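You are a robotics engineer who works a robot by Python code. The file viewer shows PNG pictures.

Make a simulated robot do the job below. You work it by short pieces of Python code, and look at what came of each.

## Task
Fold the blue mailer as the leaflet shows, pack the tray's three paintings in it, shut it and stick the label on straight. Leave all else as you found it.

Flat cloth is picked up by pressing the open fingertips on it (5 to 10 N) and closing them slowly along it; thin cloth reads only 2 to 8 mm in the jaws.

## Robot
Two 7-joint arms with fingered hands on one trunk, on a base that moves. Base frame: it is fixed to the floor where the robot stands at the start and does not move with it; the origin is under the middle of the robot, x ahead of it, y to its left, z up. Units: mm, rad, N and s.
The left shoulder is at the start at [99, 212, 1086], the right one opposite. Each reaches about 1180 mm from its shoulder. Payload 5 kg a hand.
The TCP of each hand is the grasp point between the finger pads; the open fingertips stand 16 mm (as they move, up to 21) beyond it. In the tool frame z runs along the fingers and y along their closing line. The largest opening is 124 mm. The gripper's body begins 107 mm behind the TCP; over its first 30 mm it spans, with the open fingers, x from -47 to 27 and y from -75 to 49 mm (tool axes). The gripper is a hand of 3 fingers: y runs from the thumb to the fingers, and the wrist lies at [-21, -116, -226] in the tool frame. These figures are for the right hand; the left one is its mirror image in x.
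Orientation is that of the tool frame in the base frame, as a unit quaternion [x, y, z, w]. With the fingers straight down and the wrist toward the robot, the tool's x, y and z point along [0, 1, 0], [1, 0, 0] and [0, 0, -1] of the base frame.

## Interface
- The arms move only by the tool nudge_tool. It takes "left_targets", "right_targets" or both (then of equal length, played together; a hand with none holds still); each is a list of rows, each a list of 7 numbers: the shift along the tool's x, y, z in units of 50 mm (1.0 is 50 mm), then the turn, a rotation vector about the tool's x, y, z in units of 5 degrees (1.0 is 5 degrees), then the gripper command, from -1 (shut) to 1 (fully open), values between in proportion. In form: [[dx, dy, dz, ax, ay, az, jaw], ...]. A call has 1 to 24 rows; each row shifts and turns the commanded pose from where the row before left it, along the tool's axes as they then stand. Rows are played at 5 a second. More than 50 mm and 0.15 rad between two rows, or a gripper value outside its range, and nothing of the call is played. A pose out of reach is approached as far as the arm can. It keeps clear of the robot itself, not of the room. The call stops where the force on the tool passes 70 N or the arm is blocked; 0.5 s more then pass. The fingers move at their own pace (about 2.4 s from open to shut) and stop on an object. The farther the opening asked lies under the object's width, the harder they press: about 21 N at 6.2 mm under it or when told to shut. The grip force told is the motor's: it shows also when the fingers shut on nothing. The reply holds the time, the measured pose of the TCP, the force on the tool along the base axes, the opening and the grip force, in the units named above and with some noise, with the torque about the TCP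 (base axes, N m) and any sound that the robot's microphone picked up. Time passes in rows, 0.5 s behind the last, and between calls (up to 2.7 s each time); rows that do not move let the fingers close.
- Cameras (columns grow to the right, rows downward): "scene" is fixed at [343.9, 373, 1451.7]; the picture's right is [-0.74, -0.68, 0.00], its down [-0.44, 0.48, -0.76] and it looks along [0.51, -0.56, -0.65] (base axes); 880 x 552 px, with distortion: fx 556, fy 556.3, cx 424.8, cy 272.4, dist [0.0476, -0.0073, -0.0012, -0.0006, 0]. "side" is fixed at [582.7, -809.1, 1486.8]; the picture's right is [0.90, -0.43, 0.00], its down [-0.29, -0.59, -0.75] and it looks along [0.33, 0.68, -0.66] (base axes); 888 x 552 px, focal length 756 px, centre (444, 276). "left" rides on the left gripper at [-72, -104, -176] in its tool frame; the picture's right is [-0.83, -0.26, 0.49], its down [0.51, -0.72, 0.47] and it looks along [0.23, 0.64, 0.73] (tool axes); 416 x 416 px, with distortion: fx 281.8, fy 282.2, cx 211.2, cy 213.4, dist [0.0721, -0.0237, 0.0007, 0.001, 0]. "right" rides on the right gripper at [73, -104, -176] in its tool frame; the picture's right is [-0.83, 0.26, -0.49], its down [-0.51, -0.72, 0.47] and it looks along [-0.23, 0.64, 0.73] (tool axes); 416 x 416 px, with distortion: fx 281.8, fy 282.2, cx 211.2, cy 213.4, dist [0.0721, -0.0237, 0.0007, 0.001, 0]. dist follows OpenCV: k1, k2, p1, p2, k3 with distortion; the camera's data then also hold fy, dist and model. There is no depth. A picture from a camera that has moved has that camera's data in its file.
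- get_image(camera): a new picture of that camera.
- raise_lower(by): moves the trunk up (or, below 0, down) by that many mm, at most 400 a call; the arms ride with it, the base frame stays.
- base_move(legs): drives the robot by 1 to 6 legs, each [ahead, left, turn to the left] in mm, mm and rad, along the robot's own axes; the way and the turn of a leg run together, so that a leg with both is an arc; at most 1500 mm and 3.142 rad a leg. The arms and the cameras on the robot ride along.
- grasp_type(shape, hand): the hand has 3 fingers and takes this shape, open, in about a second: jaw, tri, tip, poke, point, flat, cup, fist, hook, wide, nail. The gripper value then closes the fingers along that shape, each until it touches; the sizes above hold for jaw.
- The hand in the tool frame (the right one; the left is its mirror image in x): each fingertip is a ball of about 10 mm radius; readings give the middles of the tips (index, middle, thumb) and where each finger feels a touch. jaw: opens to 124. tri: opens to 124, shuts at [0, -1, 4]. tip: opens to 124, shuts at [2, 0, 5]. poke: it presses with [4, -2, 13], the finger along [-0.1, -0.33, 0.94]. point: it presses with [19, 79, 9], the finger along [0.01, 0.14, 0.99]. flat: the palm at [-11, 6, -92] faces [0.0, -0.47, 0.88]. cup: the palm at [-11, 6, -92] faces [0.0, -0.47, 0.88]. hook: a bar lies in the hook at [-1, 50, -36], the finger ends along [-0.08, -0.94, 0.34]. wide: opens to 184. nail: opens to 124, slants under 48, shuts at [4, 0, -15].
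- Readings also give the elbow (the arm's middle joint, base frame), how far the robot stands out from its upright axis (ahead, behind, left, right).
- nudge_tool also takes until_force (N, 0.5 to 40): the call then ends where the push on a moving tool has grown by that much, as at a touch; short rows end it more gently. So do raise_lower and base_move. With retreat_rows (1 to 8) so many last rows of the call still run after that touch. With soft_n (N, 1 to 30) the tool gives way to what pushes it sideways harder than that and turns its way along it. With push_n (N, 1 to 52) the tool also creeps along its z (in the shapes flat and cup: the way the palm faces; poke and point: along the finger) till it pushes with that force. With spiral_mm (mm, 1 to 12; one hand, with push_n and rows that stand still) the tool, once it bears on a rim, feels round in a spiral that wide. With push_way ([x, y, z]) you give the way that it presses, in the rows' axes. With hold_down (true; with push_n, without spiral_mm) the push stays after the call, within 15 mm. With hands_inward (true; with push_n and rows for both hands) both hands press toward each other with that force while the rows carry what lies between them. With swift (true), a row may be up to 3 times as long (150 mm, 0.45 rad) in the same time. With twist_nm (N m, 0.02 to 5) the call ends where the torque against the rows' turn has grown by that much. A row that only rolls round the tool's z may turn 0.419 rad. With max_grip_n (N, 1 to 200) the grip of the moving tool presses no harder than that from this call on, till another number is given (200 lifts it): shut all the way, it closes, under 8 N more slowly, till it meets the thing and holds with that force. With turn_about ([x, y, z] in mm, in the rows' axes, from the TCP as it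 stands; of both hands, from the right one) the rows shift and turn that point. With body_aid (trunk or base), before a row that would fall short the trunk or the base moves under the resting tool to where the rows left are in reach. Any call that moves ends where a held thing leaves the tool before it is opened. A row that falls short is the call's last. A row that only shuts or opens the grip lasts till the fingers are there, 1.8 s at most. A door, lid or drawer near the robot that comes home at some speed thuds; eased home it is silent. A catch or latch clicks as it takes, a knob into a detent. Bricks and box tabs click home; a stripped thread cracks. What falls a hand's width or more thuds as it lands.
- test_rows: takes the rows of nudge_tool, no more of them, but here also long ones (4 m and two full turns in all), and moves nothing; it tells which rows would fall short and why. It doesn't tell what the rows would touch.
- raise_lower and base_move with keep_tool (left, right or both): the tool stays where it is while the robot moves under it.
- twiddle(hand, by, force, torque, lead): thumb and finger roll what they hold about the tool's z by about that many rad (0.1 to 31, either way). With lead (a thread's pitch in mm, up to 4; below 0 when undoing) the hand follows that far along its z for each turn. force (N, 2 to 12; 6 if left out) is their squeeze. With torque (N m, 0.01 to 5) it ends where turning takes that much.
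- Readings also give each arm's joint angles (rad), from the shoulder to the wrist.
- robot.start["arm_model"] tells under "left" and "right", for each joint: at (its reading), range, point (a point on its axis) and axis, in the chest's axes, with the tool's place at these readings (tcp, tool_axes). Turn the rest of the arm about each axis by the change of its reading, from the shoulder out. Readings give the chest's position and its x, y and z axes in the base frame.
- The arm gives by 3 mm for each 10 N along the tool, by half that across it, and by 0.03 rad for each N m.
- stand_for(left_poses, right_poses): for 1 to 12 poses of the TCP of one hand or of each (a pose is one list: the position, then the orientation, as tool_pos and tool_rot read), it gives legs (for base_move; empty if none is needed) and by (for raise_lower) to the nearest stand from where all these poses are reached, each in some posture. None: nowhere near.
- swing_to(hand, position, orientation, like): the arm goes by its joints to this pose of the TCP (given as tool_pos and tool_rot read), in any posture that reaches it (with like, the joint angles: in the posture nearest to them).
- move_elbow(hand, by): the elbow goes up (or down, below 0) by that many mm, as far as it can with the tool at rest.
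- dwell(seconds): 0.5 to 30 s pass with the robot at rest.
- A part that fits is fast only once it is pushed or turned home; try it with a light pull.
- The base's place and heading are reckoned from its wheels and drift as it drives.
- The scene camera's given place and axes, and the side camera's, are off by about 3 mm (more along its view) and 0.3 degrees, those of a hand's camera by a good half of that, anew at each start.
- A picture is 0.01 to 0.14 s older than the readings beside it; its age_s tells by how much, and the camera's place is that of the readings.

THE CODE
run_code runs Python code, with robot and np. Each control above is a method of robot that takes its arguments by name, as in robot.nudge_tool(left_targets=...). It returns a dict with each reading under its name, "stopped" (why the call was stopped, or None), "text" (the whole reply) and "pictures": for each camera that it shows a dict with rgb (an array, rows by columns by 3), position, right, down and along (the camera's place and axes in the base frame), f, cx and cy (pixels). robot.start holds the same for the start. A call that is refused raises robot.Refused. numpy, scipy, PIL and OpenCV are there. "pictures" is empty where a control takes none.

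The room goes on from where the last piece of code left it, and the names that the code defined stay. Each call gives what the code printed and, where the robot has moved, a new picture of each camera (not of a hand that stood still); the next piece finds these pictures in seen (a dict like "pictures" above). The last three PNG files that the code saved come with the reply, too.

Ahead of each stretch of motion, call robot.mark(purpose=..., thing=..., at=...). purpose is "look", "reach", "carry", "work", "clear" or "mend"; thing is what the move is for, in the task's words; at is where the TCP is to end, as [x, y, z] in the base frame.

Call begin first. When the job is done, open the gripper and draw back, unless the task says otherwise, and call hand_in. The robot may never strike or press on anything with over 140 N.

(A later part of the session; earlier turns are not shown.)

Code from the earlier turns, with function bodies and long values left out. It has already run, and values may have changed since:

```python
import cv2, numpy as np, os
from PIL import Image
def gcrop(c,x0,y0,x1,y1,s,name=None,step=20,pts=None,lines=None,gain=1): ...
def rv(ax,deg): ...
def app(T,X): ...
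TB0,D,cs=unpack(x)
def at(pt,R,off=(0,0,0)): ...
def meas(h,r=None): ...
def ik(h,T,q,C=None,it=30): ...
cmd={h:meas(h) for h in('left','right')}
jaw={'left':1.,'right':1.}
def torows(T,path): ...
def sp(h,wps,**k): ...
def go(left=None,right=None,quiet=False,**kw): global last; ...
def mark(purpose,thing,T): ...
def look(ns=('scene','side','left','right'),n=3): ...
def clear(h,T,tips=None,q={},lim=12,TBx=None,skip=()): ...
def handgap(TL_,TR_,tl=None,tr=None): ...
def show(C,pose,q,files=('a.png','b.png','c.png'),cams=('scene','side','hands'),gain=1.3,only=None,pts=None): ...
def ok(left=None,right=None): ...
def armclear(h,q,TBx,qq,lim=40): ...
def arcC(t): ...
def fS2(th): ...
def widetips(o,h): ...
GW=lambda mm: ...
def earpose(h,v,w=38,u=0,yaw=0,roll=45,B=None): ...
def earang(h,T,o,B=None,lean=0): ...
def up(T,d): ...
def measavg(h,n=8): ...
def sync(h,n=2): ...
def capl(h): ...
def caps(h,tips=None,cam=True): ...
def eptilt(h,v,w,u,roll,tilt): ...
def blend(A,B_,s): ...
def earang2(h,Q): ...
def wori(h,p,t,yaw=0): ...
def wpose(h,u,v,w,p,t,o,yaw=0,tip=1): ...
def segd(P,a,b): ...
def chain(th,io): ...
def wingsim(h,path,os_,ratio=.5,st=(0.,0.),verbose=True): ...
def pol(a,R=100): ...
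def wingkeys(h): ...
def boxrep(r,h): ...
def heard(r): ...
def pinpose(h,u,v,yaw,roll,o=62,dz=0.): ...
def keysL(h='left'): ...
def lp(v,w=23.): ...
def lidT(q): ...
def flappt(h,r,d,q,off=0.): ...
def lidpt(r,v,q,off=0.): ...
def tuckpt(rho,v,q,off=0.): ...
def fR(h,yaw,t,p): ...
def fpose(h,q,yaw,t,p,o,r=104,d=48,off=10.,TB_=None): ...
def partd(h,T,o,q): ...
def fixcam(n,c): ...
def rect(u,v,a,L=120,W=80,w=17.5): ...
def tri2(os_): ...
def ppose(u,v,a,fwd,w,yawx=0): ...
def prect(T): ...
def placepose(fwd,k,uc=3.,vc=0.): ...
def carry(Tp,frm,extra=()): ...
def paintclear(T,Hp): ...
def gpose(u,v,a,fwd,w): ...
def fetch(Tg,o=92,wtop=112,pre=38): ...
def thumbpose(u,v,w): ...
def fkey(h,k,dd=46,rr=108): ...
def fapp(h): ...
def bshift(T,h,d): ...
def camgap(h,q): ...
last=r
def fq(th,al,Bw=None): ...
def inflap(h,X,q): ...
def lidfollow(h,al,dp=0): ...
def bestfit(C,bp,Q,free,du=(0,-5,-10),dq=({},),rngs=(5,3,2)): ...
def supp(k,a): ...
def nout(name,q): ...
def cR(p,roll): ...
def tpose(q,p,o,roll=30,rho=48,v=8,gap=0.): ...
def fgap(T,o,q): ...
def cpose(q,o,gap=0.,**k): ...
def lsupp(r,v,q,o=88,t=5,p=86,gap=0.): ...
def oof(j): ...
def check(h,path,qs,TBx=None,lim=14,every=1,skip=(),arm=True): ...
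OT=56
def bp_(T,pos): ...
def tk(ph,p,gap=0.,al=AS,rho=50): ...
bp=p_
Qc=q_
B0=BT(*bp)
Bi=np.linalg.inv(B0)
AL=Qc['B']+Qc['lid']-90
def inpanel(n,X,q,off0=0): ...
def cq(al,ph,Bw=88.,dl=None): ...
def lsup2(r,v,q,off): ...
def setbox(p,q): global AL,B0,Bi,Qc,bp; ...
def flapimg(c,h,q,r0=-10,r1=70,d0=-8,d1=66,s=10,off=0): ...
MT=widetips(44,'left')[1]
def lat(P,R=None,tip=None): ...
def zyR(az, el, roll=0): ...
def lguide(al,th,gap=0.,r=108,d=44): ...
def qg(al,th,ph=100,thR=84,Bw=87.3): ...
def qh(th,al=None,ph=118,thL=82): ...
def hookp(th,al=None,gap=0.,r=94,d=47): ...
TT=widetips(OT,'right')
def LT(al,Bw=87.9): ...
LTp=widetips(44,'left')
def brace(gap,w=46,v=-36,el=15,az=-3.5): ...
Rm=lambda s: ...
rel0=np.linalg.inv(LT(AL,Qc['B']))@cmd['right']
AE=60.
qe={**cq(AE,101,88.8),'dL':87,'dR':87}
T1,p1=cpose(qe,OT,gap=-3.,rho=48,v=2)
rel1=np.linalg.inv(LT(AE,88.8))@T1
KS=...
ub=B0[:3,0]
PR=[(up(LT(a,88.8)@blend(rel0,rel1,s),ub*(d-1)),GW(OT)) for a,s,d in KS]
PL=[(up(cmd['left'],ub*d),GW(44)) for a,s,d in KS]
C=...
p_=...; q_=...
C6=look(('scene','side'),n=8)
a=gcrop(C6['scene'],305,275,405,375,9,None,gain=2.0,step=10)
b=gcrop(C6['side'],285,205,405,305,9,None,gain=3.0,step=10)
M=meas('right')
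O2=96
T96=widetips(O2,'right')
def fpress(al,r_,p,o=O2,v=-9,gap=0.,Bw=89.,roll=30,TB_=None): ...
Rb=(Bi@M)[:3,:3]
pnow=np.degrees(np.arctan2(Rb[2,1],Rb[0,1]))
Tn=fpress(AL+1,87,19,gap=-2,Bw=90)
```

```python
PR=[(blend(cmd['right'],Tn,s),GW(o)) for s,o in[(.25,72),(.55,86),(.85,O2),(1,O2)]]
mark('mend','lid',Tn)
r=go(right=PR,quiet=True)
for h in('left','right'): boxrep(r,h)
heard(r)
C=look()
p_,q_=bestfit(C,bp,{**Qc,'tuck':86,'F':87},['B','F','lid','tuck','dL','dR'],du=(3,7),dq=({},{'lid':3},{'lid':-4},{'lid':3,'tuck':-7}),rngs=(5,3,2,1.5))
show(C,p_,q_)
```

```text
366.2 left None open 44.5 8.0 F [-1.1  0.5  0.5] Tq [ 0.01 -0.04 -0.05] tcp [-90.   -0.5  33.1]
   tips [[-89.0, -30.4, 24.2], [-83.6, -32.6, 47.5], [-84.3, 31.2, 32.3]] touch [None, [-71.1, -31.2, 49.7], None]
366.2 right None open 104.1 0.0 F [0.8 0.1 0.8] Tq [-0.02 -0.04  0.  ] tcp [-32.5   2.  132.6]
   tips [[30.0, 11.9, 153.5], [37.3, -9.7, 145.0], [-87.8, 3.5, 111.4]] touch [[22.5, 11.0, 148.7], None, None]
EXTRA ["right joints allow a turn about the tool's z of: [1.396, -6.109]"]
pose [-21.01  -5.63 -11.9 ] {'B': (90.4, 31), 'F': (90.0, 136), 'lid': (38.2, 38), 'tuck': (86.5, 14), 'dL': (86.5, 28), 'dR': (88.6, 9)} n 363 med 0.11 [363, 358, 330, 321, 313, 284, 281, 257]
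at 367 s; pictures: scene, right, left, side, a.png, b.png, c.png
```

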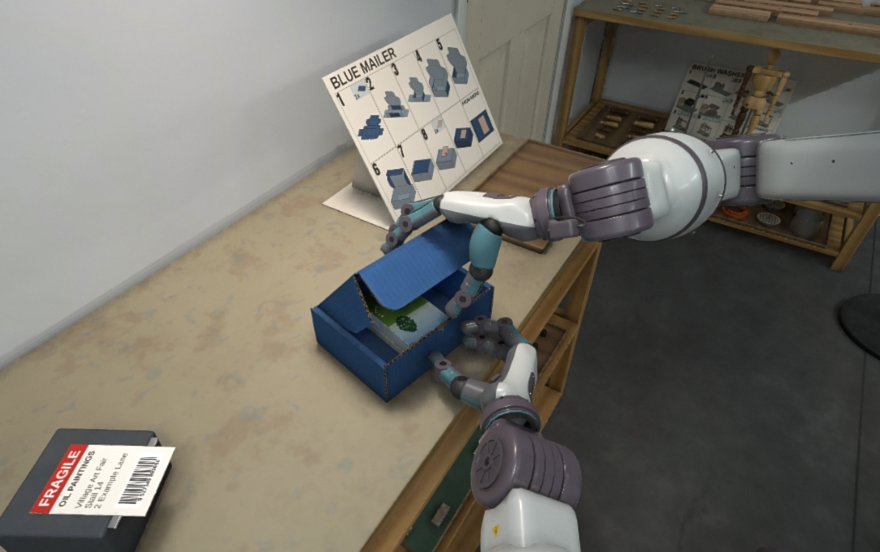

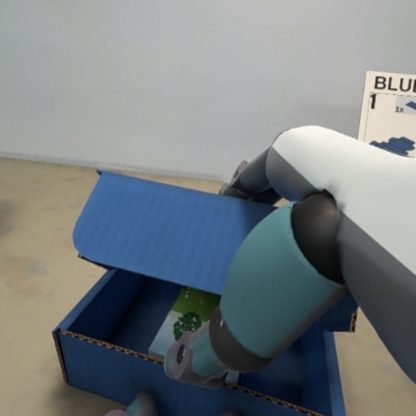

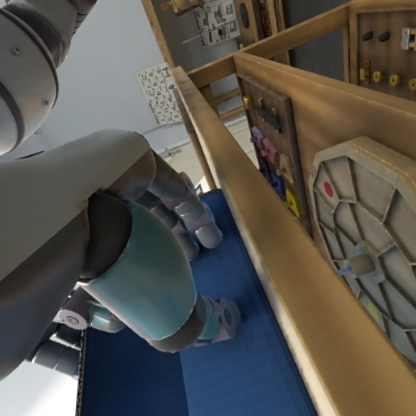

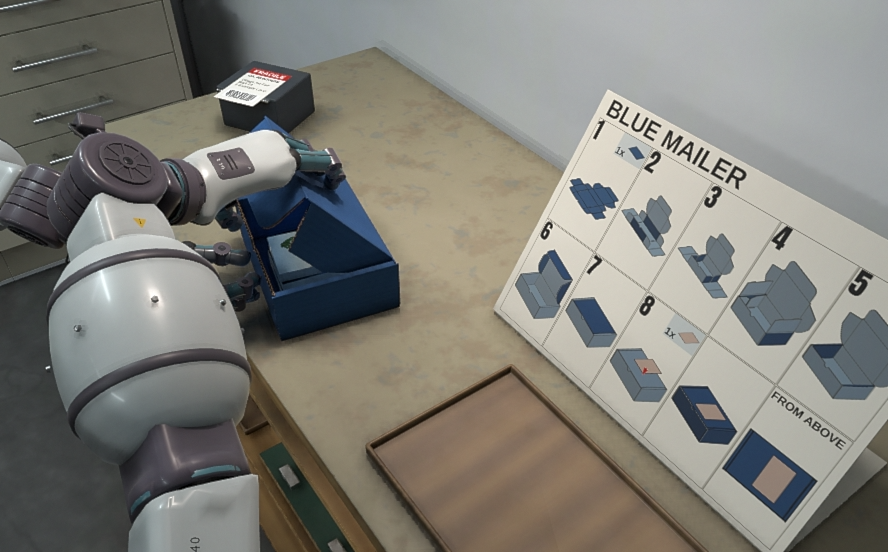

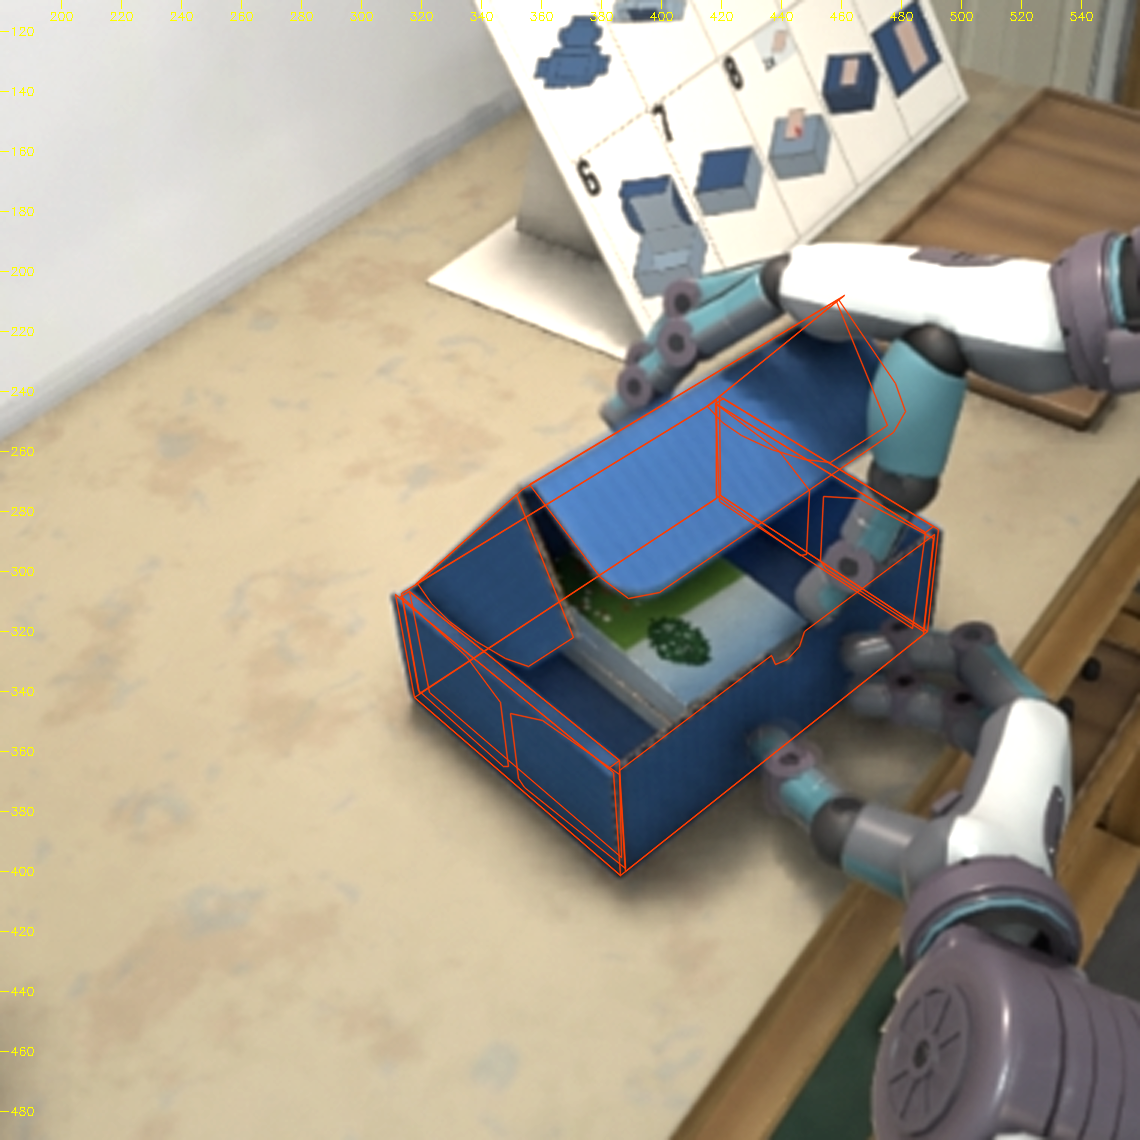

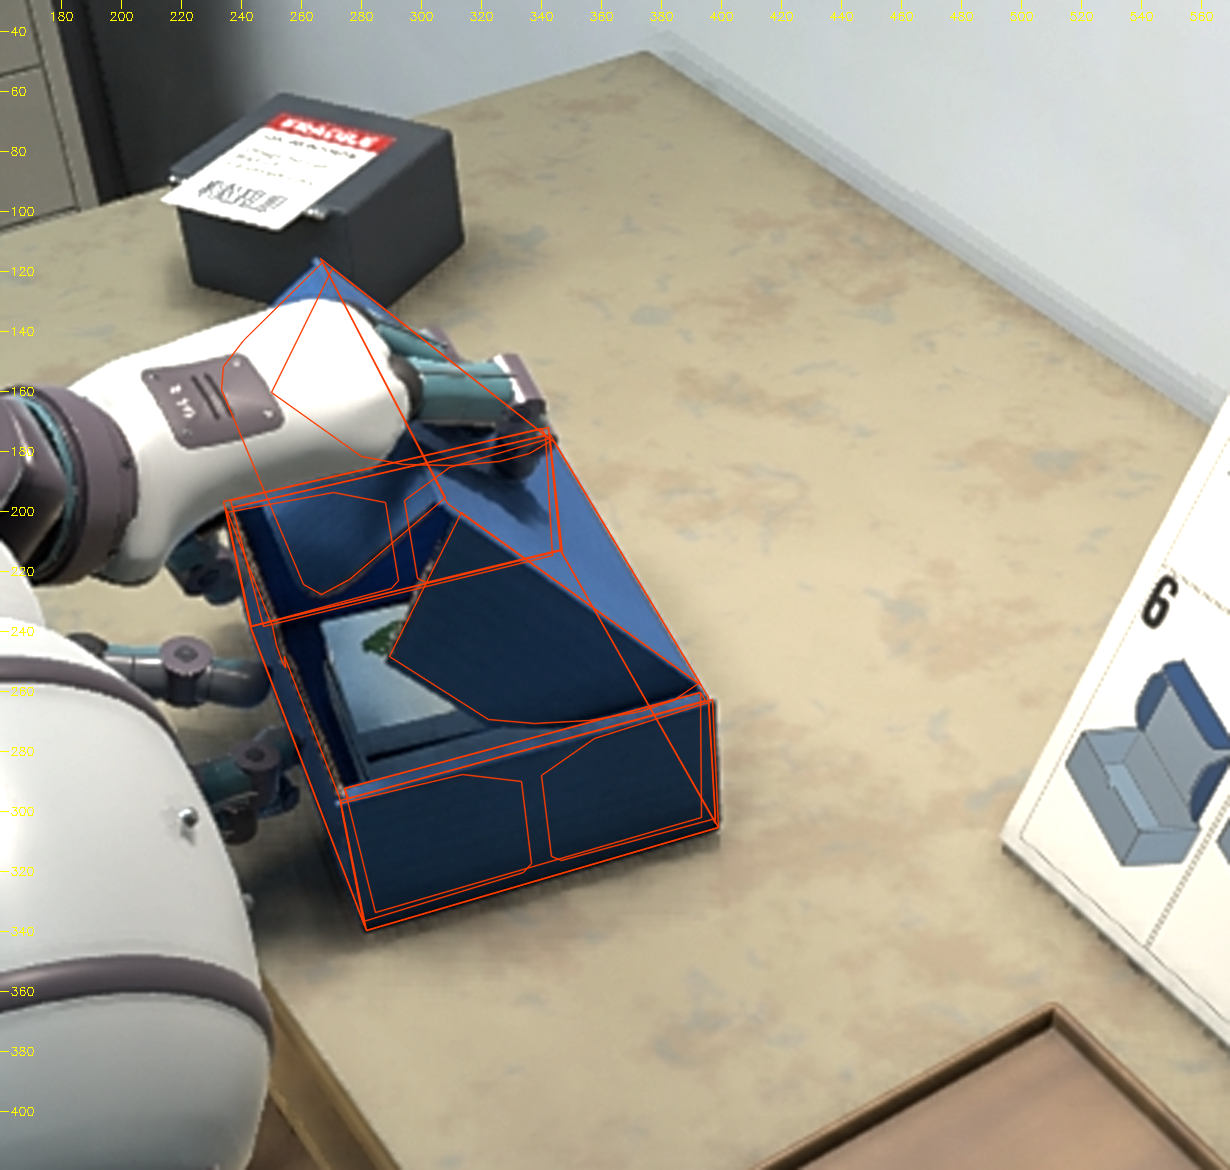

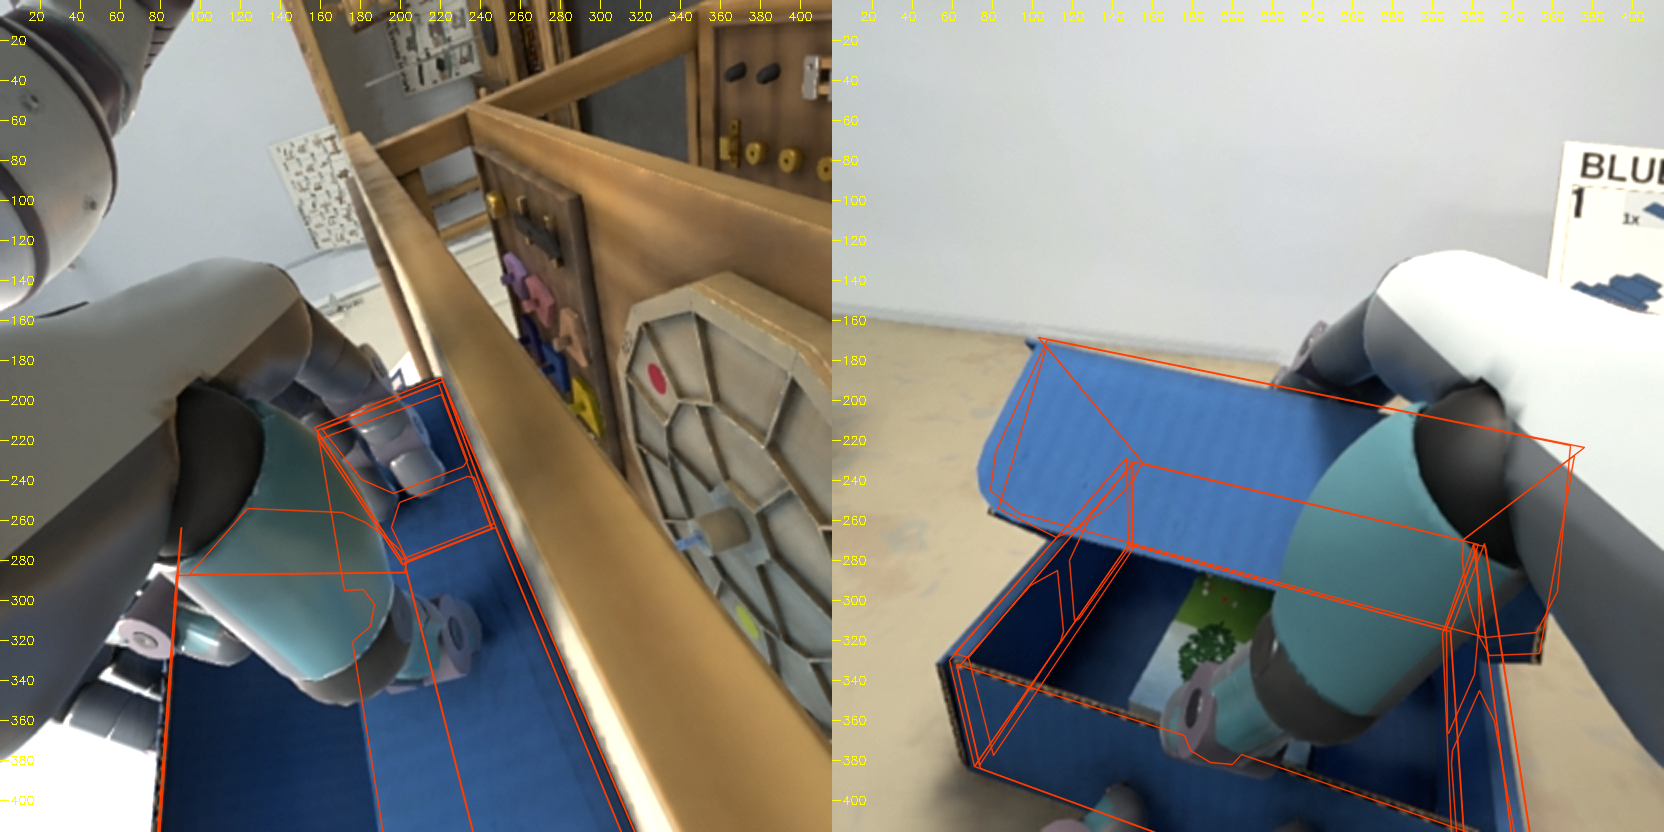

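```python
q_.update(dL=86.5,dR=86.5,tuck=85.5)
setbox(p_,q_);print(AL,last['right_fingertips'],last['left_fingertips'])
RT=np.array(last['right_fingertips'])
def qq(al,ph,Bw=90.): return {**Qc,'B':Bw,'lid':al+90-Bw,'tuck':ph,'dL':87,'dR':87}
def rpress(al,r_,p,yaw,v=-12,gap=0.,roll=30,TB_=None):
    q=qq(al,90);R=rv((0,0,1),yaw)@cR(p,roll);n=nout('lid',q);Lt=lidT(q);e=Lt[:3,0]
    g=[(R@RT[k])@n-supp(k,R.T@(-n)) for k in(0,1)];k=int(np.argmin(g))
    top=max((R@RT[j])@e for j in(0,1))-(R@RT[k])@e
    return (B0 if TB_ is None else TB_)@at(lidpt(r_-top,v,q,1+supp(k,R.T@(-n))+gap),R,RT[k])
def tipsin(T,q): return [inpanel('lid',app(T,t),q).tolist() for t in RT]
print(tipsin(cmd['right'],Qc))
def llift(al,ph,gap=0.,az=-8,el=4,v=12,inn=15):
    q=qq(al,ph);R=zyR(az,el);tip=tuckpt(D['tk'],v,q);dirn=al+ph
    if dirn>=100: P=tip+[inn,0,-(10.5+gap)]
    else: P=tuckpt(D['tk']-inn,v,q,-(10.5+gap))
    return B0@at(P,R,MT)
def lpush(al,ph,rho=44,gap=0.,az=4,el=36,v=12):
    q=qq(al,ph);R=zyR(az,el);n=nout('tuck',q);s=supp(1,R.T@(-n))
    return B0@at(tuckpt(rho,v,q,1+s+gap),R,MT)
for yaw,p in[(30,2),(40,2),(30,-6)]:
    print('yaw',yaw,p)
    for al,ph,TL in[(47,86,llift(47,86)),(47,60,llift(47,60)),(47,35,llift(47,35)),(58,68,lpush(58,68,50)),(60,104,lpush(60,104)),(70,104,lpush(70,104,38))]:
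        T=rpress(al,135,p,yaw);q=qq(al,ph)
        print('  ',al,ph,clear('right',T,RT,q,15,B0),'L',clear('left',TL,LTp,q,15,B0),handgap(TL,T,LTp,RT))
    print('  ',tipsin(rpress(47,135,p,yaw),qq(47,86)),clear('right',rpress(90,135,p,yaw),RT,qq(90,90),25,B0))
```

```text
38.58841718161389 [[8.3, 65.9, 5.4], [-15.6, 70.0, 3.6], [0.3, -59.2, 2.6]] [[-7.8, 29.7, 5.2], [16.1, 31.6, 4.5], [0.2, -32.1, 3.7]]
[[99.7, 10.3, 8.5], [88.4, -11.2, 9.1], [140.1, 0.7, -109.8]]
yaw 30 2
   47 86 {'lid': ('i3', -0.3), 'tuck': ('i3', 7.1)} L {'F': ('i3', 11.4), 'tuck': ('m2', -2.6), 'dL': ('t3', 13.0)} ('m3', 'i3', 57)
   47 60 {'lid': ('i3', -0.3), 'tuck': ('i3', 7.1)} L {'tuck': ('m2', -2.6)} ('m1', 't3', 51)
   47 35 {'lid': ('i3', -0.3), 'tuck': ('t2', 3.4)} L {'tuck': ('m3', -1.0)} ('m1', 't3', 50)
   58 68 {'lid': ('m3', 0.9), 'tuck': ('i3', 8.4)} L {'tuck': ('i3', -1.2)} ('m1', 't3', 22)
   60 104 {'lid': ('m3', 1.0), 'tuck': ('i3', 9.0)} L {'F': ('i3', 11.5), 'tuck': ('m3', 1.6)} ('m1', 't3', 25)
   70 104 {'lid': ('m3', 1.7), 'tuck': ('i3', 11.7)} L {'F': ('m3', 4.1), 'tuck': ('m3', 1.6)} ('m1', 't3', 27)
   [[135.0, -12.0, 11.2], [117.3, -28.5, 13.7], [207.1, -81.7, -64.1]] {'F': ('i3', 19.2), 'lid': ('m3', 1.8), 'tuck': ('i3', 16.4)}
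yaw 40 2
   47 86 {'lid': ('i3', -0.1), 'tuck': ('i3', 7.3)} L {'F': ('i3', 11.4), 'tuck': ('m2', -2.6), 'dL': ('t3', 13.0)} ('m3', 'i3', 57)
   47 60 {'lid': ('i3', -0.1), 'tuck': ('i3', 7.3)} L {'tuck': ('m2', -2.6)} ('m3', 'i3', 55)
   47 35 {'lid': ('i3', -0.1), 'tuck': ('t3', 5.3)} L {'tuck': ('m3', -1.0)} ('m3', 'i3', 53)
   58 68 {'lid': ('i3', 0.9), 'tuck': ('i3', 7.8)} L {'tuck': ('i3', -1.2)} ('m3', 'i3', 54)
   60 104 {'lid': ('m3', 1.0), 'tuck': ('i3', 8.1)} L {'F': ('i3', 11.5), 'tuck': ('m3', 1.6)} ('m3', 'i3', 41)
   70 104 {'lid': ('m3', 1.7), 'tuck': ('i3', 11.0)} L {'F': ('m3', 4.1), 'tuck': ('m3', 1.6)} ('m3', 'i3', 39)
   [[135.0, -12.0, 11.4], [115.4, -25.7, 15.7], [197.0, -98.7, -54.6]] {'F': ('i3', 19.9), 'lid': ('m3', 1.8), 'tuck': ('i3', 16.4)}
yaw 30 -6
   47 86 {'lid': ('i3', 0.5), 'tuck': ('i3', 7.6)} L {'F': ('i3', 11.4), 'tuck': ('m2', -2.6), 'dL': ('t3', 13.0)} ('m3', 'i3', 57)
   47 60 {'lid': ('i3', 0.5), 'tuck': ('i3', 7.6)} L {'tuck': ('m2', -2.6)} ('m3', 'i3', 55)
   47 35 {'lid': ('i3', 0.5), 'tuck': ('i3', 7.6)} L {'tuck': ('m3', -1.0)} ('m1', 't3', 50)
   58 68 {'lid': ('m3', 1.4), 'tuck': ('i3', 9.6)} L {'tuck': ('i3', -1.2)} ('m1', 't3', 20)
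   60 104 {'lid': ('m3', 1.5), 'tuck': ('i3', 10.1)} L {'F': ('i3', 11.5), 'tuck': ('m3', 1.6)} ('m1', 't3', 27)
   70 104 {'lid': ('m3', 1.9), 'tuck': ('i3', 12.6)} L {'F': ('m3', 4.1), 'tuck': ('m3', 1.6)} ('m1', 't3', 29)
   [[135.0, -12.0, 12.0], [117.9, -29.2, 13.2], [218.7, -81.5, -50.4]] {'F': ('i3', 19.2), 'lid': ('m3', 1.5), 'tuck': ('i3', 16.5)}
at 367 s; pictures: none, as the robot has not moved
```

```python
N=7
PR=[]
for i in range(1,N+1):
    s=[.08,.22,.4,.58,.76,.92,1][i-1]
    PR.append((rpress(AL+(47-AL)*s,100+35*s,19-24*s,35*s,v=10-14*s,gap=-1.2),jaw['right']))
print(tipsin(PR[0][0],Qc),tipsin(PR[-1][0],qq(47,86)))
print(np.round(torows(cmd['right'],PR),2))
qr=np.array(last['right_joint angles'])
for (T,j),s in zip(PR,[.08,.22,.4,.58,.76,.92,1]):
    qr,e,pts=ik('right',T,qr);q=qq(AL+(47-AL)*s,86)
    print(clear('right',T,RT,q,15,B0),camgap('right',qr),armclear('right',qr,B0,q),qr.round(1),handgap(cmd['left'],T,LTp,RT))
print(ok(None,PR))
```

```text
[[102.6, 8.9, 7.8], [90.7, -12.4, 8.6], [146.6, -5.3, -108.7]] [[135.0, -4.0, 10.6], [116.7, -19.9, 13.0], [212.6, -82.4, -49.0]]
[[-0.02 -0.02 -0.12  0.54  0.13 -0.17  0.04]
 [-0.05 -0.06 -0.2   1.05  0.26 -0.48  0.04]
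 [-0.06 -0.08 -0.25  1.36  0.25 -0.64  0.04]
 [-0.05 -0.09 -0.23  1.37  0.16 -0.65  0.04]
 [-0.04 -0.1  -0.22  1.38  0.06 -0.66  0.04]
 [-0.03 -0.1  -0.17  1.22 -0.02 -0.59  0.04]
 [-0.01 -0.05 -0.08  0.61 -0.04 -0.29  0.04]]
{'lid': ('i3', -2.9), 'tuck': ('i1', 6.3)} 45.3 {} [ 1.4  0.7 -1.1  2.3  0.3 -1.3  1.6] ('m2', 't3', 56)
{'lid': ('i3', -2.9), 'tuck': ('i2', 10.7)} 45.3 {} [ 1.4  0.7 -1.1  2.2  0.4 -1.3  1.5] ('m2', 't3', 59)
{'lid': ('i3', -2.9), 'tuck': ('i2', 14.1)} 45.3 {} [ 1.5  0.8 -1.   2.2  0.6 -1.2  1.4] ('m2', 't3', 65)
{'lid': ('i3', -2.4)} 45.3 {} [ 1.5  0.8 -1.   2.2  0.9 -1.1  1.3] ('m2', 't3', 73)
{'lid': ('i3', -1.6), 'tuck': ('i3', 13.4)} 45.3 {} [ 1.6  0.8 -1.   2.1  1.1 -1.1  1.1] ('m1', 't3', 84)
{'lid': ('i3', -1.1), 'tuck': ('i3', 9.0)} 45.3 {} [ 1.6  0.8 -1.   2.1  1.2 -1.1  1. ] ('m1', 't3', 95)
{'lid': ('i3', -0.9), 'tuck': ('i3', 6.8)} 45.3 {} [ 1.7  0.8 -1.   2.   1.3 -1.1  0.9] ('m1', 't3', 101)
True
at 367 s; pictures: scene, side
```

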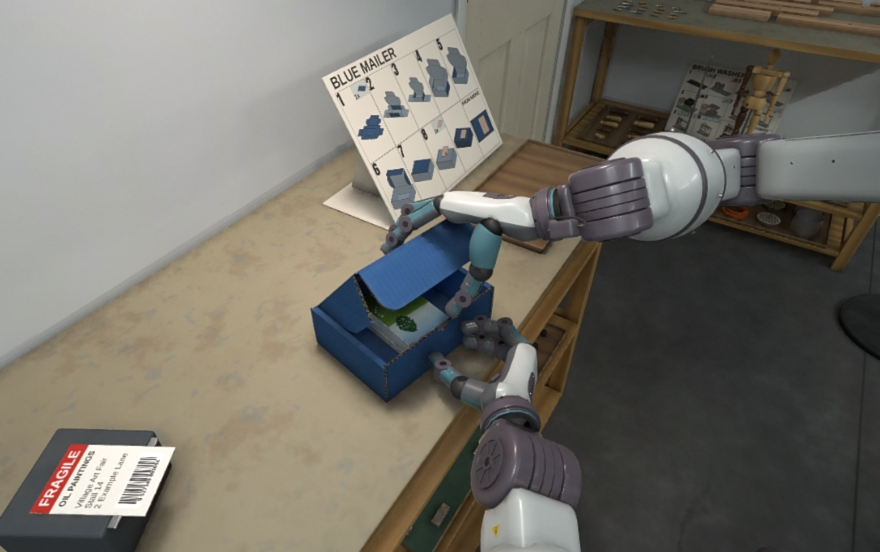

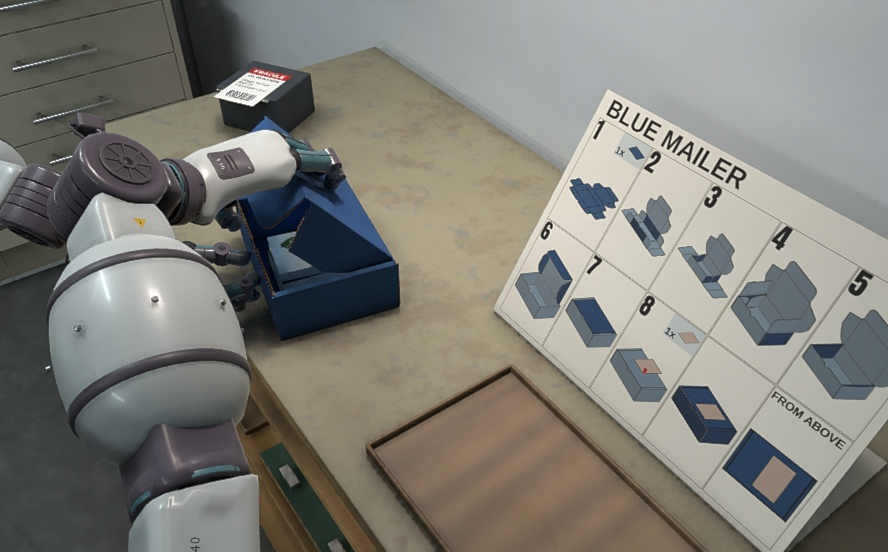

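```python
PR=[(rpress(AL+(47-AL)*s,100+30*s,19-24*s,35*s,v=10-14*s,gap=-1.2),jaw['right']) for s in[.08,.22,.4,.58,.76,.92,1]]
mark('work','lid',PR[-1][0])
r=go(right=PR,quiet=True)
for h in('left','right'): boxrep(r,h)
print(r['right_fingertips'])
C=look()
p_,q_=bestfit(C,bp,qq(46,85.5),['B','F','lid','tuck'],du=(0,),dq=({},{'lid':3},{'lid':-4},{'lid':-7}),rngs=(4,3,2,1.5))
show(C,p_,q_,files=('a.png','c.png'),cams=('scene','hands'))
```

```text
369.2 left None open 44.5 0.0 F [-1.8 -0.3 -0.7] Tq [-0.02 -0.01 -0.07] tcp [-96.6  -3.8  32.6]
   tips [[-96.2, -35.3, 23.6], [-89.2, -37.2, 46.9], [-91.2, 28.1, 31.7]] touch [None, [-76.7, -34.9, 50.1], [-77.8, 30.7, 37.2]]
369.2 right None open 101.4 0.0 F [1.9 0.9 0.7] Tq [ 0.01 -0.06 -0.07] tcp [-56.3 -49.2 173.9]
   tips [[-10.2, -6.1, 168.4], [3.2, -22.1, 156.3], [-105.8, -81.7, 176.7]] touch [[-16.0, -5.0, 162.2], [-3.7, -22.1, 150.6], None]
[[7.8, 62.7, 4.9], [-16.2, 65.6, 4.7], [0.3, -59.2, 2.6]]
pose [-20.86  -6.65 -11.76] {'B': (90.7, 40), 'F': (90.2, 78), 'lid': (45.6, 34), 'tuck': (82.9, 25)} n 304 med 0.11 [304, 302, 277, 269]
at 369 s; pictures: scene, right, side, a.png, c.png
```

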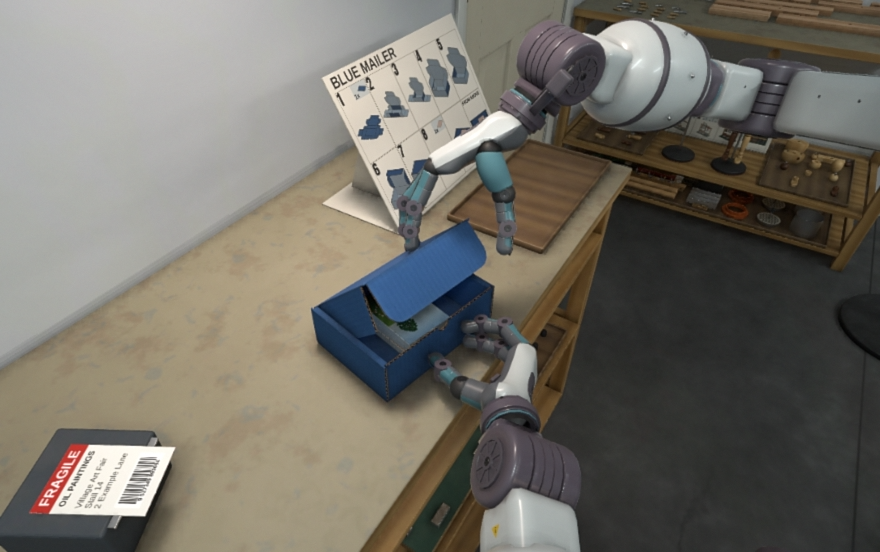

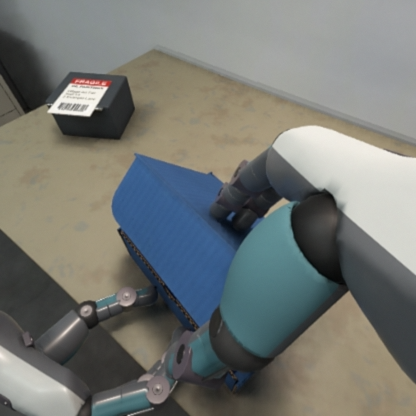

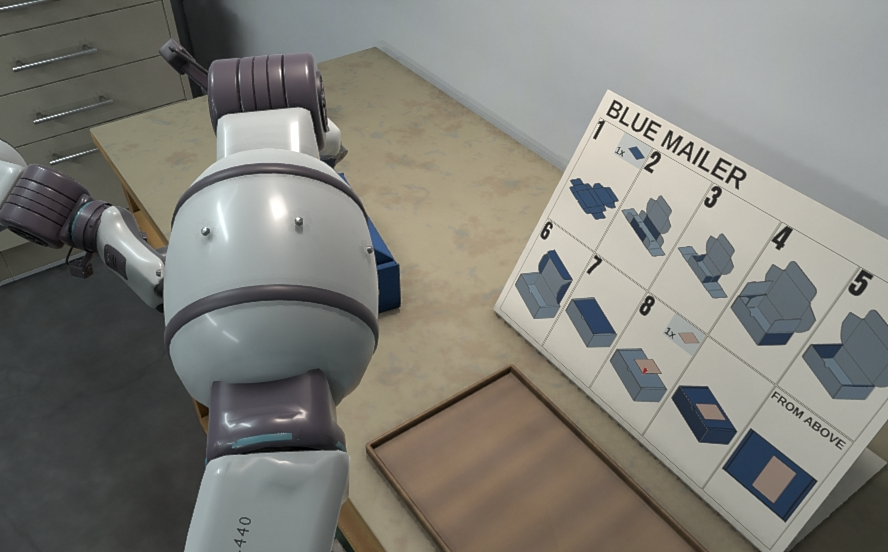

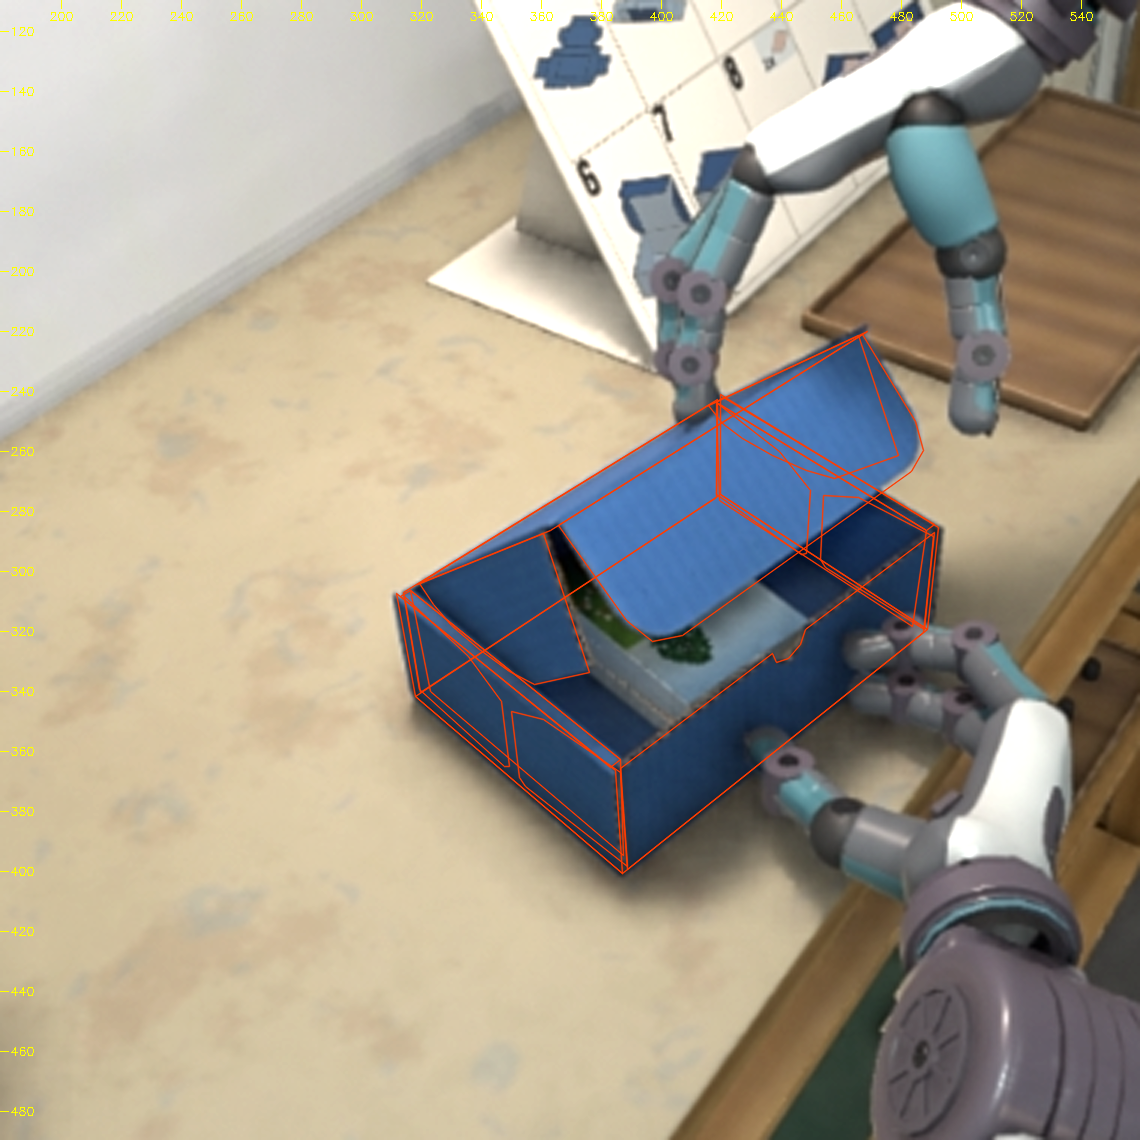

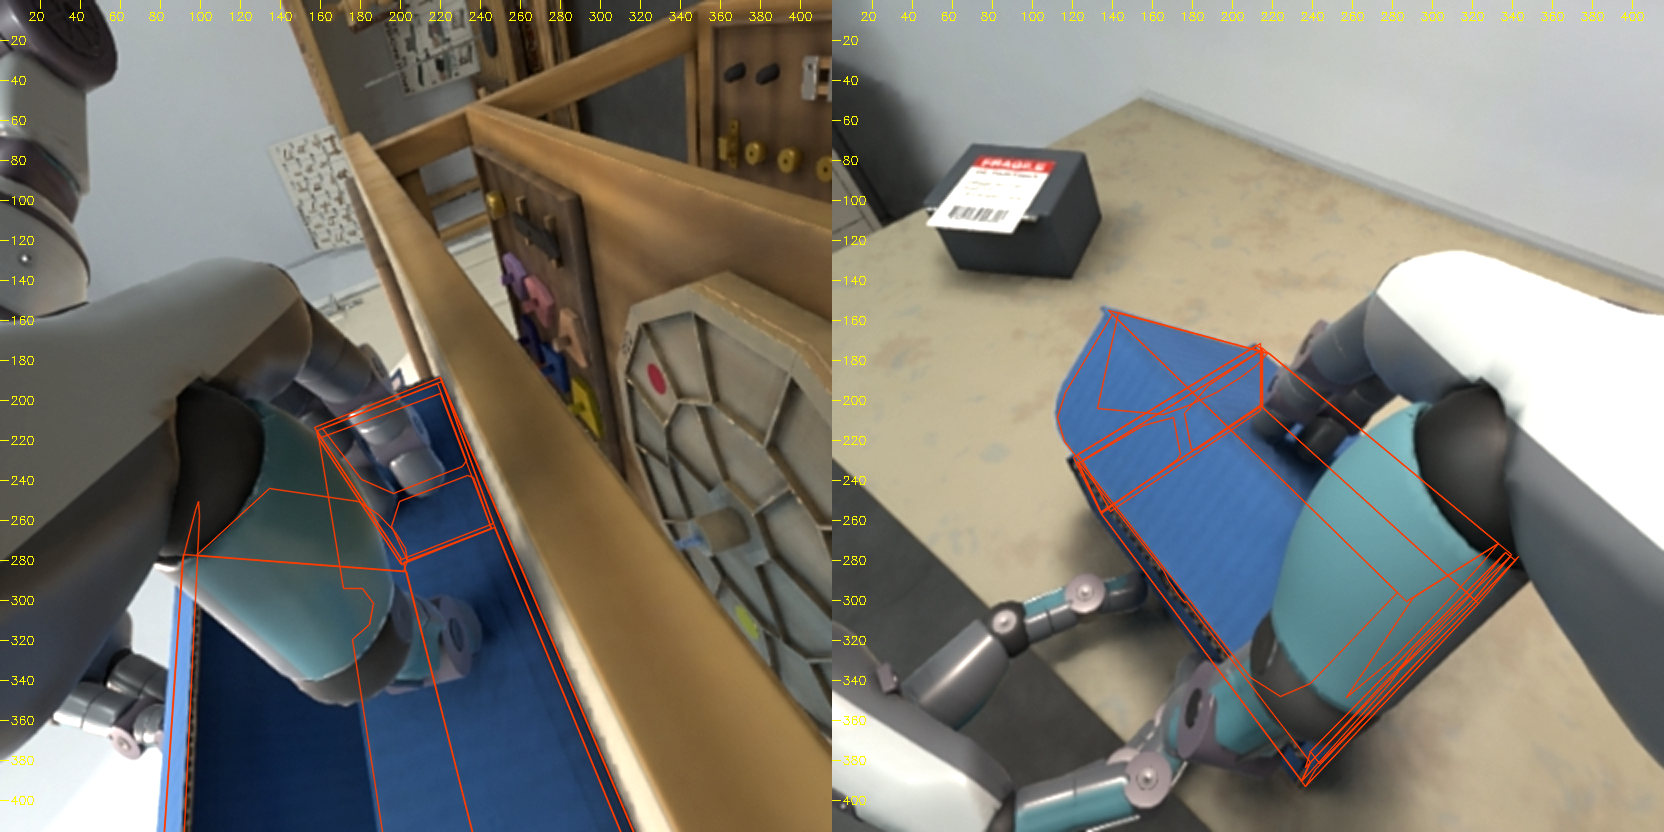

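```python
setbox(p_,q_);Qc['tuck']=83.5;print(AL)
RT=np.array(last['right_fingertips'])
def llift(al,ph,gap=0.,az=-3,el=4,v=0,inn=15):
    q=qq(al,ph,Qc['B']);R=zyR(az,el);tip=tuckpt(D['tk'],v,q);dirn=al+ph
    P1=tip+[inn,0,-(12+gap)];P2=tuckpt(D['tk']-inn,v,q,-(10.5+gap));s=np.clip((105-dirn)/20,0,1)
    return B0@at(P1*(1-s)+P2*s,R,MT)
U0=llift(AL,83.5,3);PU=app(Bi@U0,MT);print(PU)
A_=cmd['left'].copy();Rm=lambda s:blend(A_,U0,s)[:3,:3]
wps=[(lat((-100,-33,62),Rm(.2)),None),(lat((-101,-12,PU[2]-8),Rm(.8)),None),(lat((-86,-2,PU[2]),Rm(1)),None),(U0,None)]
PL=sp('left',wps,step=26,off=MT)
ql=check('left',PL,Qc,lim=14)
PHS=[80,72,63,54,46,39,34,32]
PL2=[(llift(AL-.5,ph),GW(44)) for ph in PHS]
for (T,_),ph in zip(PL2,PHS): print(ph,app(Bi@T,MT).round(),clear('left',T,LTp,qq(AL,ph),10,B0),clear('right',cmd['right'],RT,qq(AL,ph),20,B0),handgap(T,cmd['right'],LTp,RT))
print(ok(PL+PL2))
```

```text
46.24529834366422
[-67.64090521  -0.         117.63923567]
l 0 [-104.   -2.   41.] o44 {'F': ('m3', 9.3)} cam 44.3 {}  [ 0.9  0.9 -0.9  2.2  0.3 -0.3 -0.9]
l 1 [-107.    5.   63.] o44 {'F': ('t3', 12.8)} cam 44.3 {}  [ 0.9  1.  -0.9  2.3  0.3 -0.3 -0.9]
l 2 [-107.   16.   86.] o44 {} cam 44.3 {}  [ 0.9  1.  -0.8  2.3  0.3 -0.2 -0.9]
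l 3 [-98.  27. 100.] o44 {'tuck': ('m3', 8.6)} cam 44.3 {}  [ 0.9  1.  -0.8  2.3  0.3 -0.2 -0.9]
l 4 [-81.  32. 102.] o44 {'F': ('i3', 13.1), 'tuck': ('m3', 3.1)} cam 44.3 {}  [ 0.9  1.  -0.8  2.2  0.3 -0.2 -0.9]
l 5 [-72.  32. 102.] o44 {'F': ('i3', 12.8), 'tuck': ('m2', 1.3)} cam 44.3 {}  [ 1.   1.  -0.9  2.2  0.3 -0.2 -0.9]
80 [-70.  -0. 125.] {'tuck': ('m2', -2.8)} {'lid': ('i3', -4.0), 'tuck': ('i3', 7.6)} ('m1', 't3', 49)
72 [-74.  -0. 133.] {'tuck': ('m2', -2.9)} {'lid': ('i3', -4.0), 'tuck': ('i3', 7.6)} ('m1', 't3', 45)
63 [-78.  -0. 142.] {'tuck': ('m2', -2.9)} {'lid': ('i3', -4.0), 'tuck': ('i3', 7.6)} ('m1', 't3', 41)
54 [-80.   0. 153.] {'tuck': ('m2', -4.1)} {'lid': ('i3', -4.0), 'tuck': ('t3', 7.3)} ('m1', 't3', 37)
46 [-82.  -0. 163.] {'tuck': ('m2', -4.3)} {'lid': ('i3', -4.0), 'tuck': ('t3', 2.0)} ('m1', 't3', 36)
39 [-83.   0. 170.] {'tuck': ('m2', -2.8)} {'lid': ('i3', -4.0), 'tuck': ('t3', -0.6)} ('m1', 't3', 35)
34 [-83.   0. 174.] {'tuck': ('m3', -2.4)} {'lid': ('i3', -4.0), 'tuck': ('t3', -2.1)} ('m1', 't3', 35)
32 [-83.  -0. 176.] {'tuck': ('m3', -2.4)} {'lid': ('i3', -4.0), 'tuck': ('t3', -2.2)} ('m1', 't3', 35)
True
at 369 s; pictures: scene, side
```

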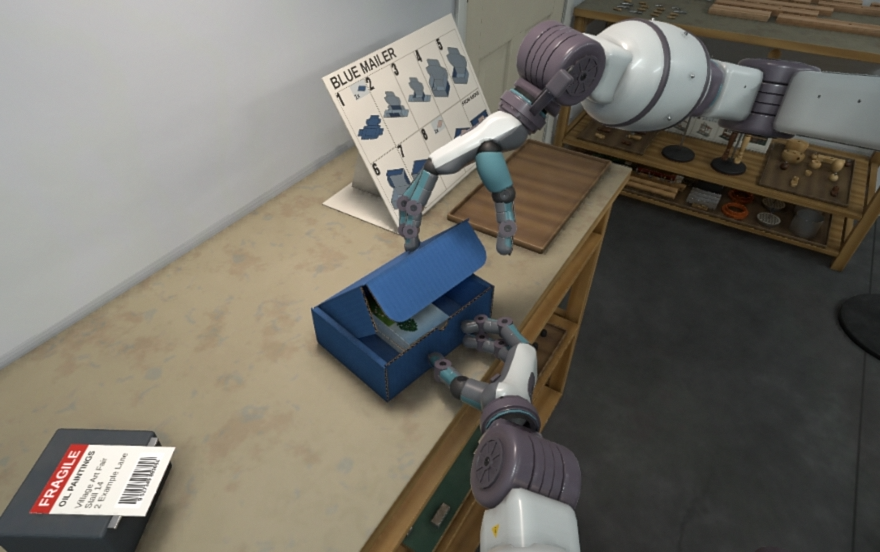

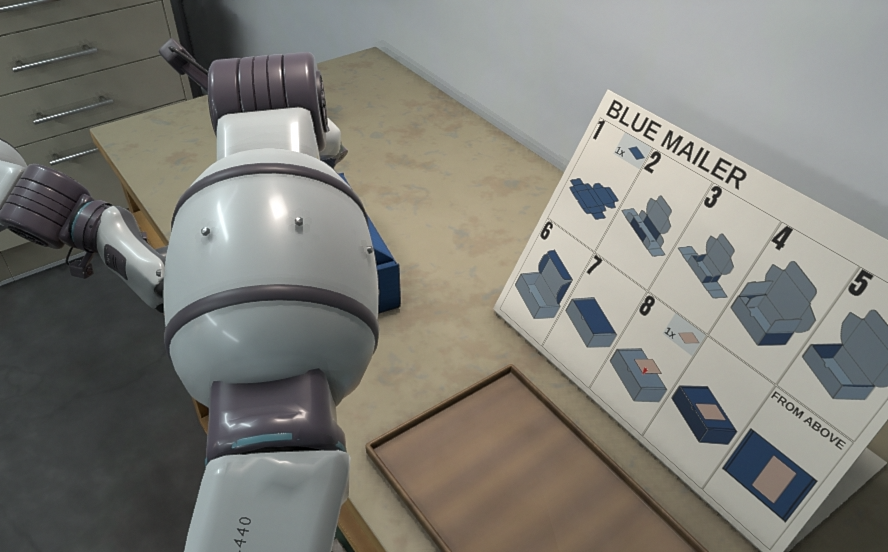

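```python
RT0=RT.copy();RT=np.array([[8.5,73,4.5],[-16,74.5,4.6],[0,-73,2.3]])
Tw=rpress(AL,131,-7,35,v=-5,gap=-2.5,TB_=None);print(tipsin(Tw,Qc),(Bi@Tw)[:3,3].round(1),(Bi@cmd['right'])[:3,3].round(1))
for ph in(54,40,32,26): print(ph,clear('right',Tw,RT,qq(AL,ph),22,B0),handgap(llift(AL,ph),Tw,LTp,RT))
PR=[(blend(cmd['right'],Tw,s),GW(96+28*s)) for s in(.3,.65,1)]
PL=sp('left',wps,step=26,off=MT)
if ok(PL+PL2,PR):
    mark('mend','tuck flap of the lid',PL2[-1][0])
    r=go(left=PL,right=PR,quiet=True)
    for h in('left','right'): boxrep(r,h)
    print(r['right_fingertips'])
    C=look()
    p_,q_=bestfit(C,bp,Qc,['B','F','lid','tuck'],du=(0,-3),dq=({},{'lid':2},{'lid':-3}),rngs=(4,3,2,1.5))
    show(C,p_,q_,files=('a.png','c.png'),cams=('scene','hands'))
```

```text
[[130.4, 12.3, 10.6], [113.0, -5.0, 10.0], [223.5, -77.9, -57.2]] [-64.9 -37.1 177.1] [-59.7 -48.6 173.5]
54 {'lid': ('m3', -2.1), 'tuck': ('i3', 9.8)} ('m1', 't3', 35)
40 {'lid': ('m3', -2.1), 'tuck': ('i3', 9.8)} ('m1', 't3', 29)
32 {'lid': ('m3', -2.1), 'tuck': ('t3', 9.4)} ('m1', 't3', 28)
26 {'lid': ('m3', -2.1), 'tuck': ('t2', 6.3)} ('m1', 't3', 27)
370.9 left None open 44.4 0.0 F [ 0.1 -0.1 -0.2] Tq [-0.    0.01  0.05] tcp [-71.9  33.7 103.3]
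   tips [[-69.6, 2.1, 94.8], [-67.3, 1.7, 118.8], [-66.6, 65.6, 103.2]] touch []
370.9 right None open 127.7 0.1 F [0.5 0.  0.3] Tq [ 0.04 -0.07 -0.01] tcp [-62.3 -37.5 177.7]
   tips [[-2.8, 13.2, 171.6], [6.9, -4.2, 158.3], [-122.4, -77.2, 184.3]] touch [[-10.3, 13.7, 165.2], [1.0, -4.8, 152.9], None]
[[8.4, 78.0, 0.9], [-15.5, 77.6, 2.7], [0.4, -72.3, 2.7]]
pose [-22.3   -5.85 -11.35] {'B': (89.6, 32), 'F': (90.0, 92), 'lid': (43.3, 51), 'tuck': (80.4, 37)} n 408 med 0.12 [408, 407, 401, 393, 387, 366]
at 371 s; pictures: scene, right, left, side, a.png, c.png
```

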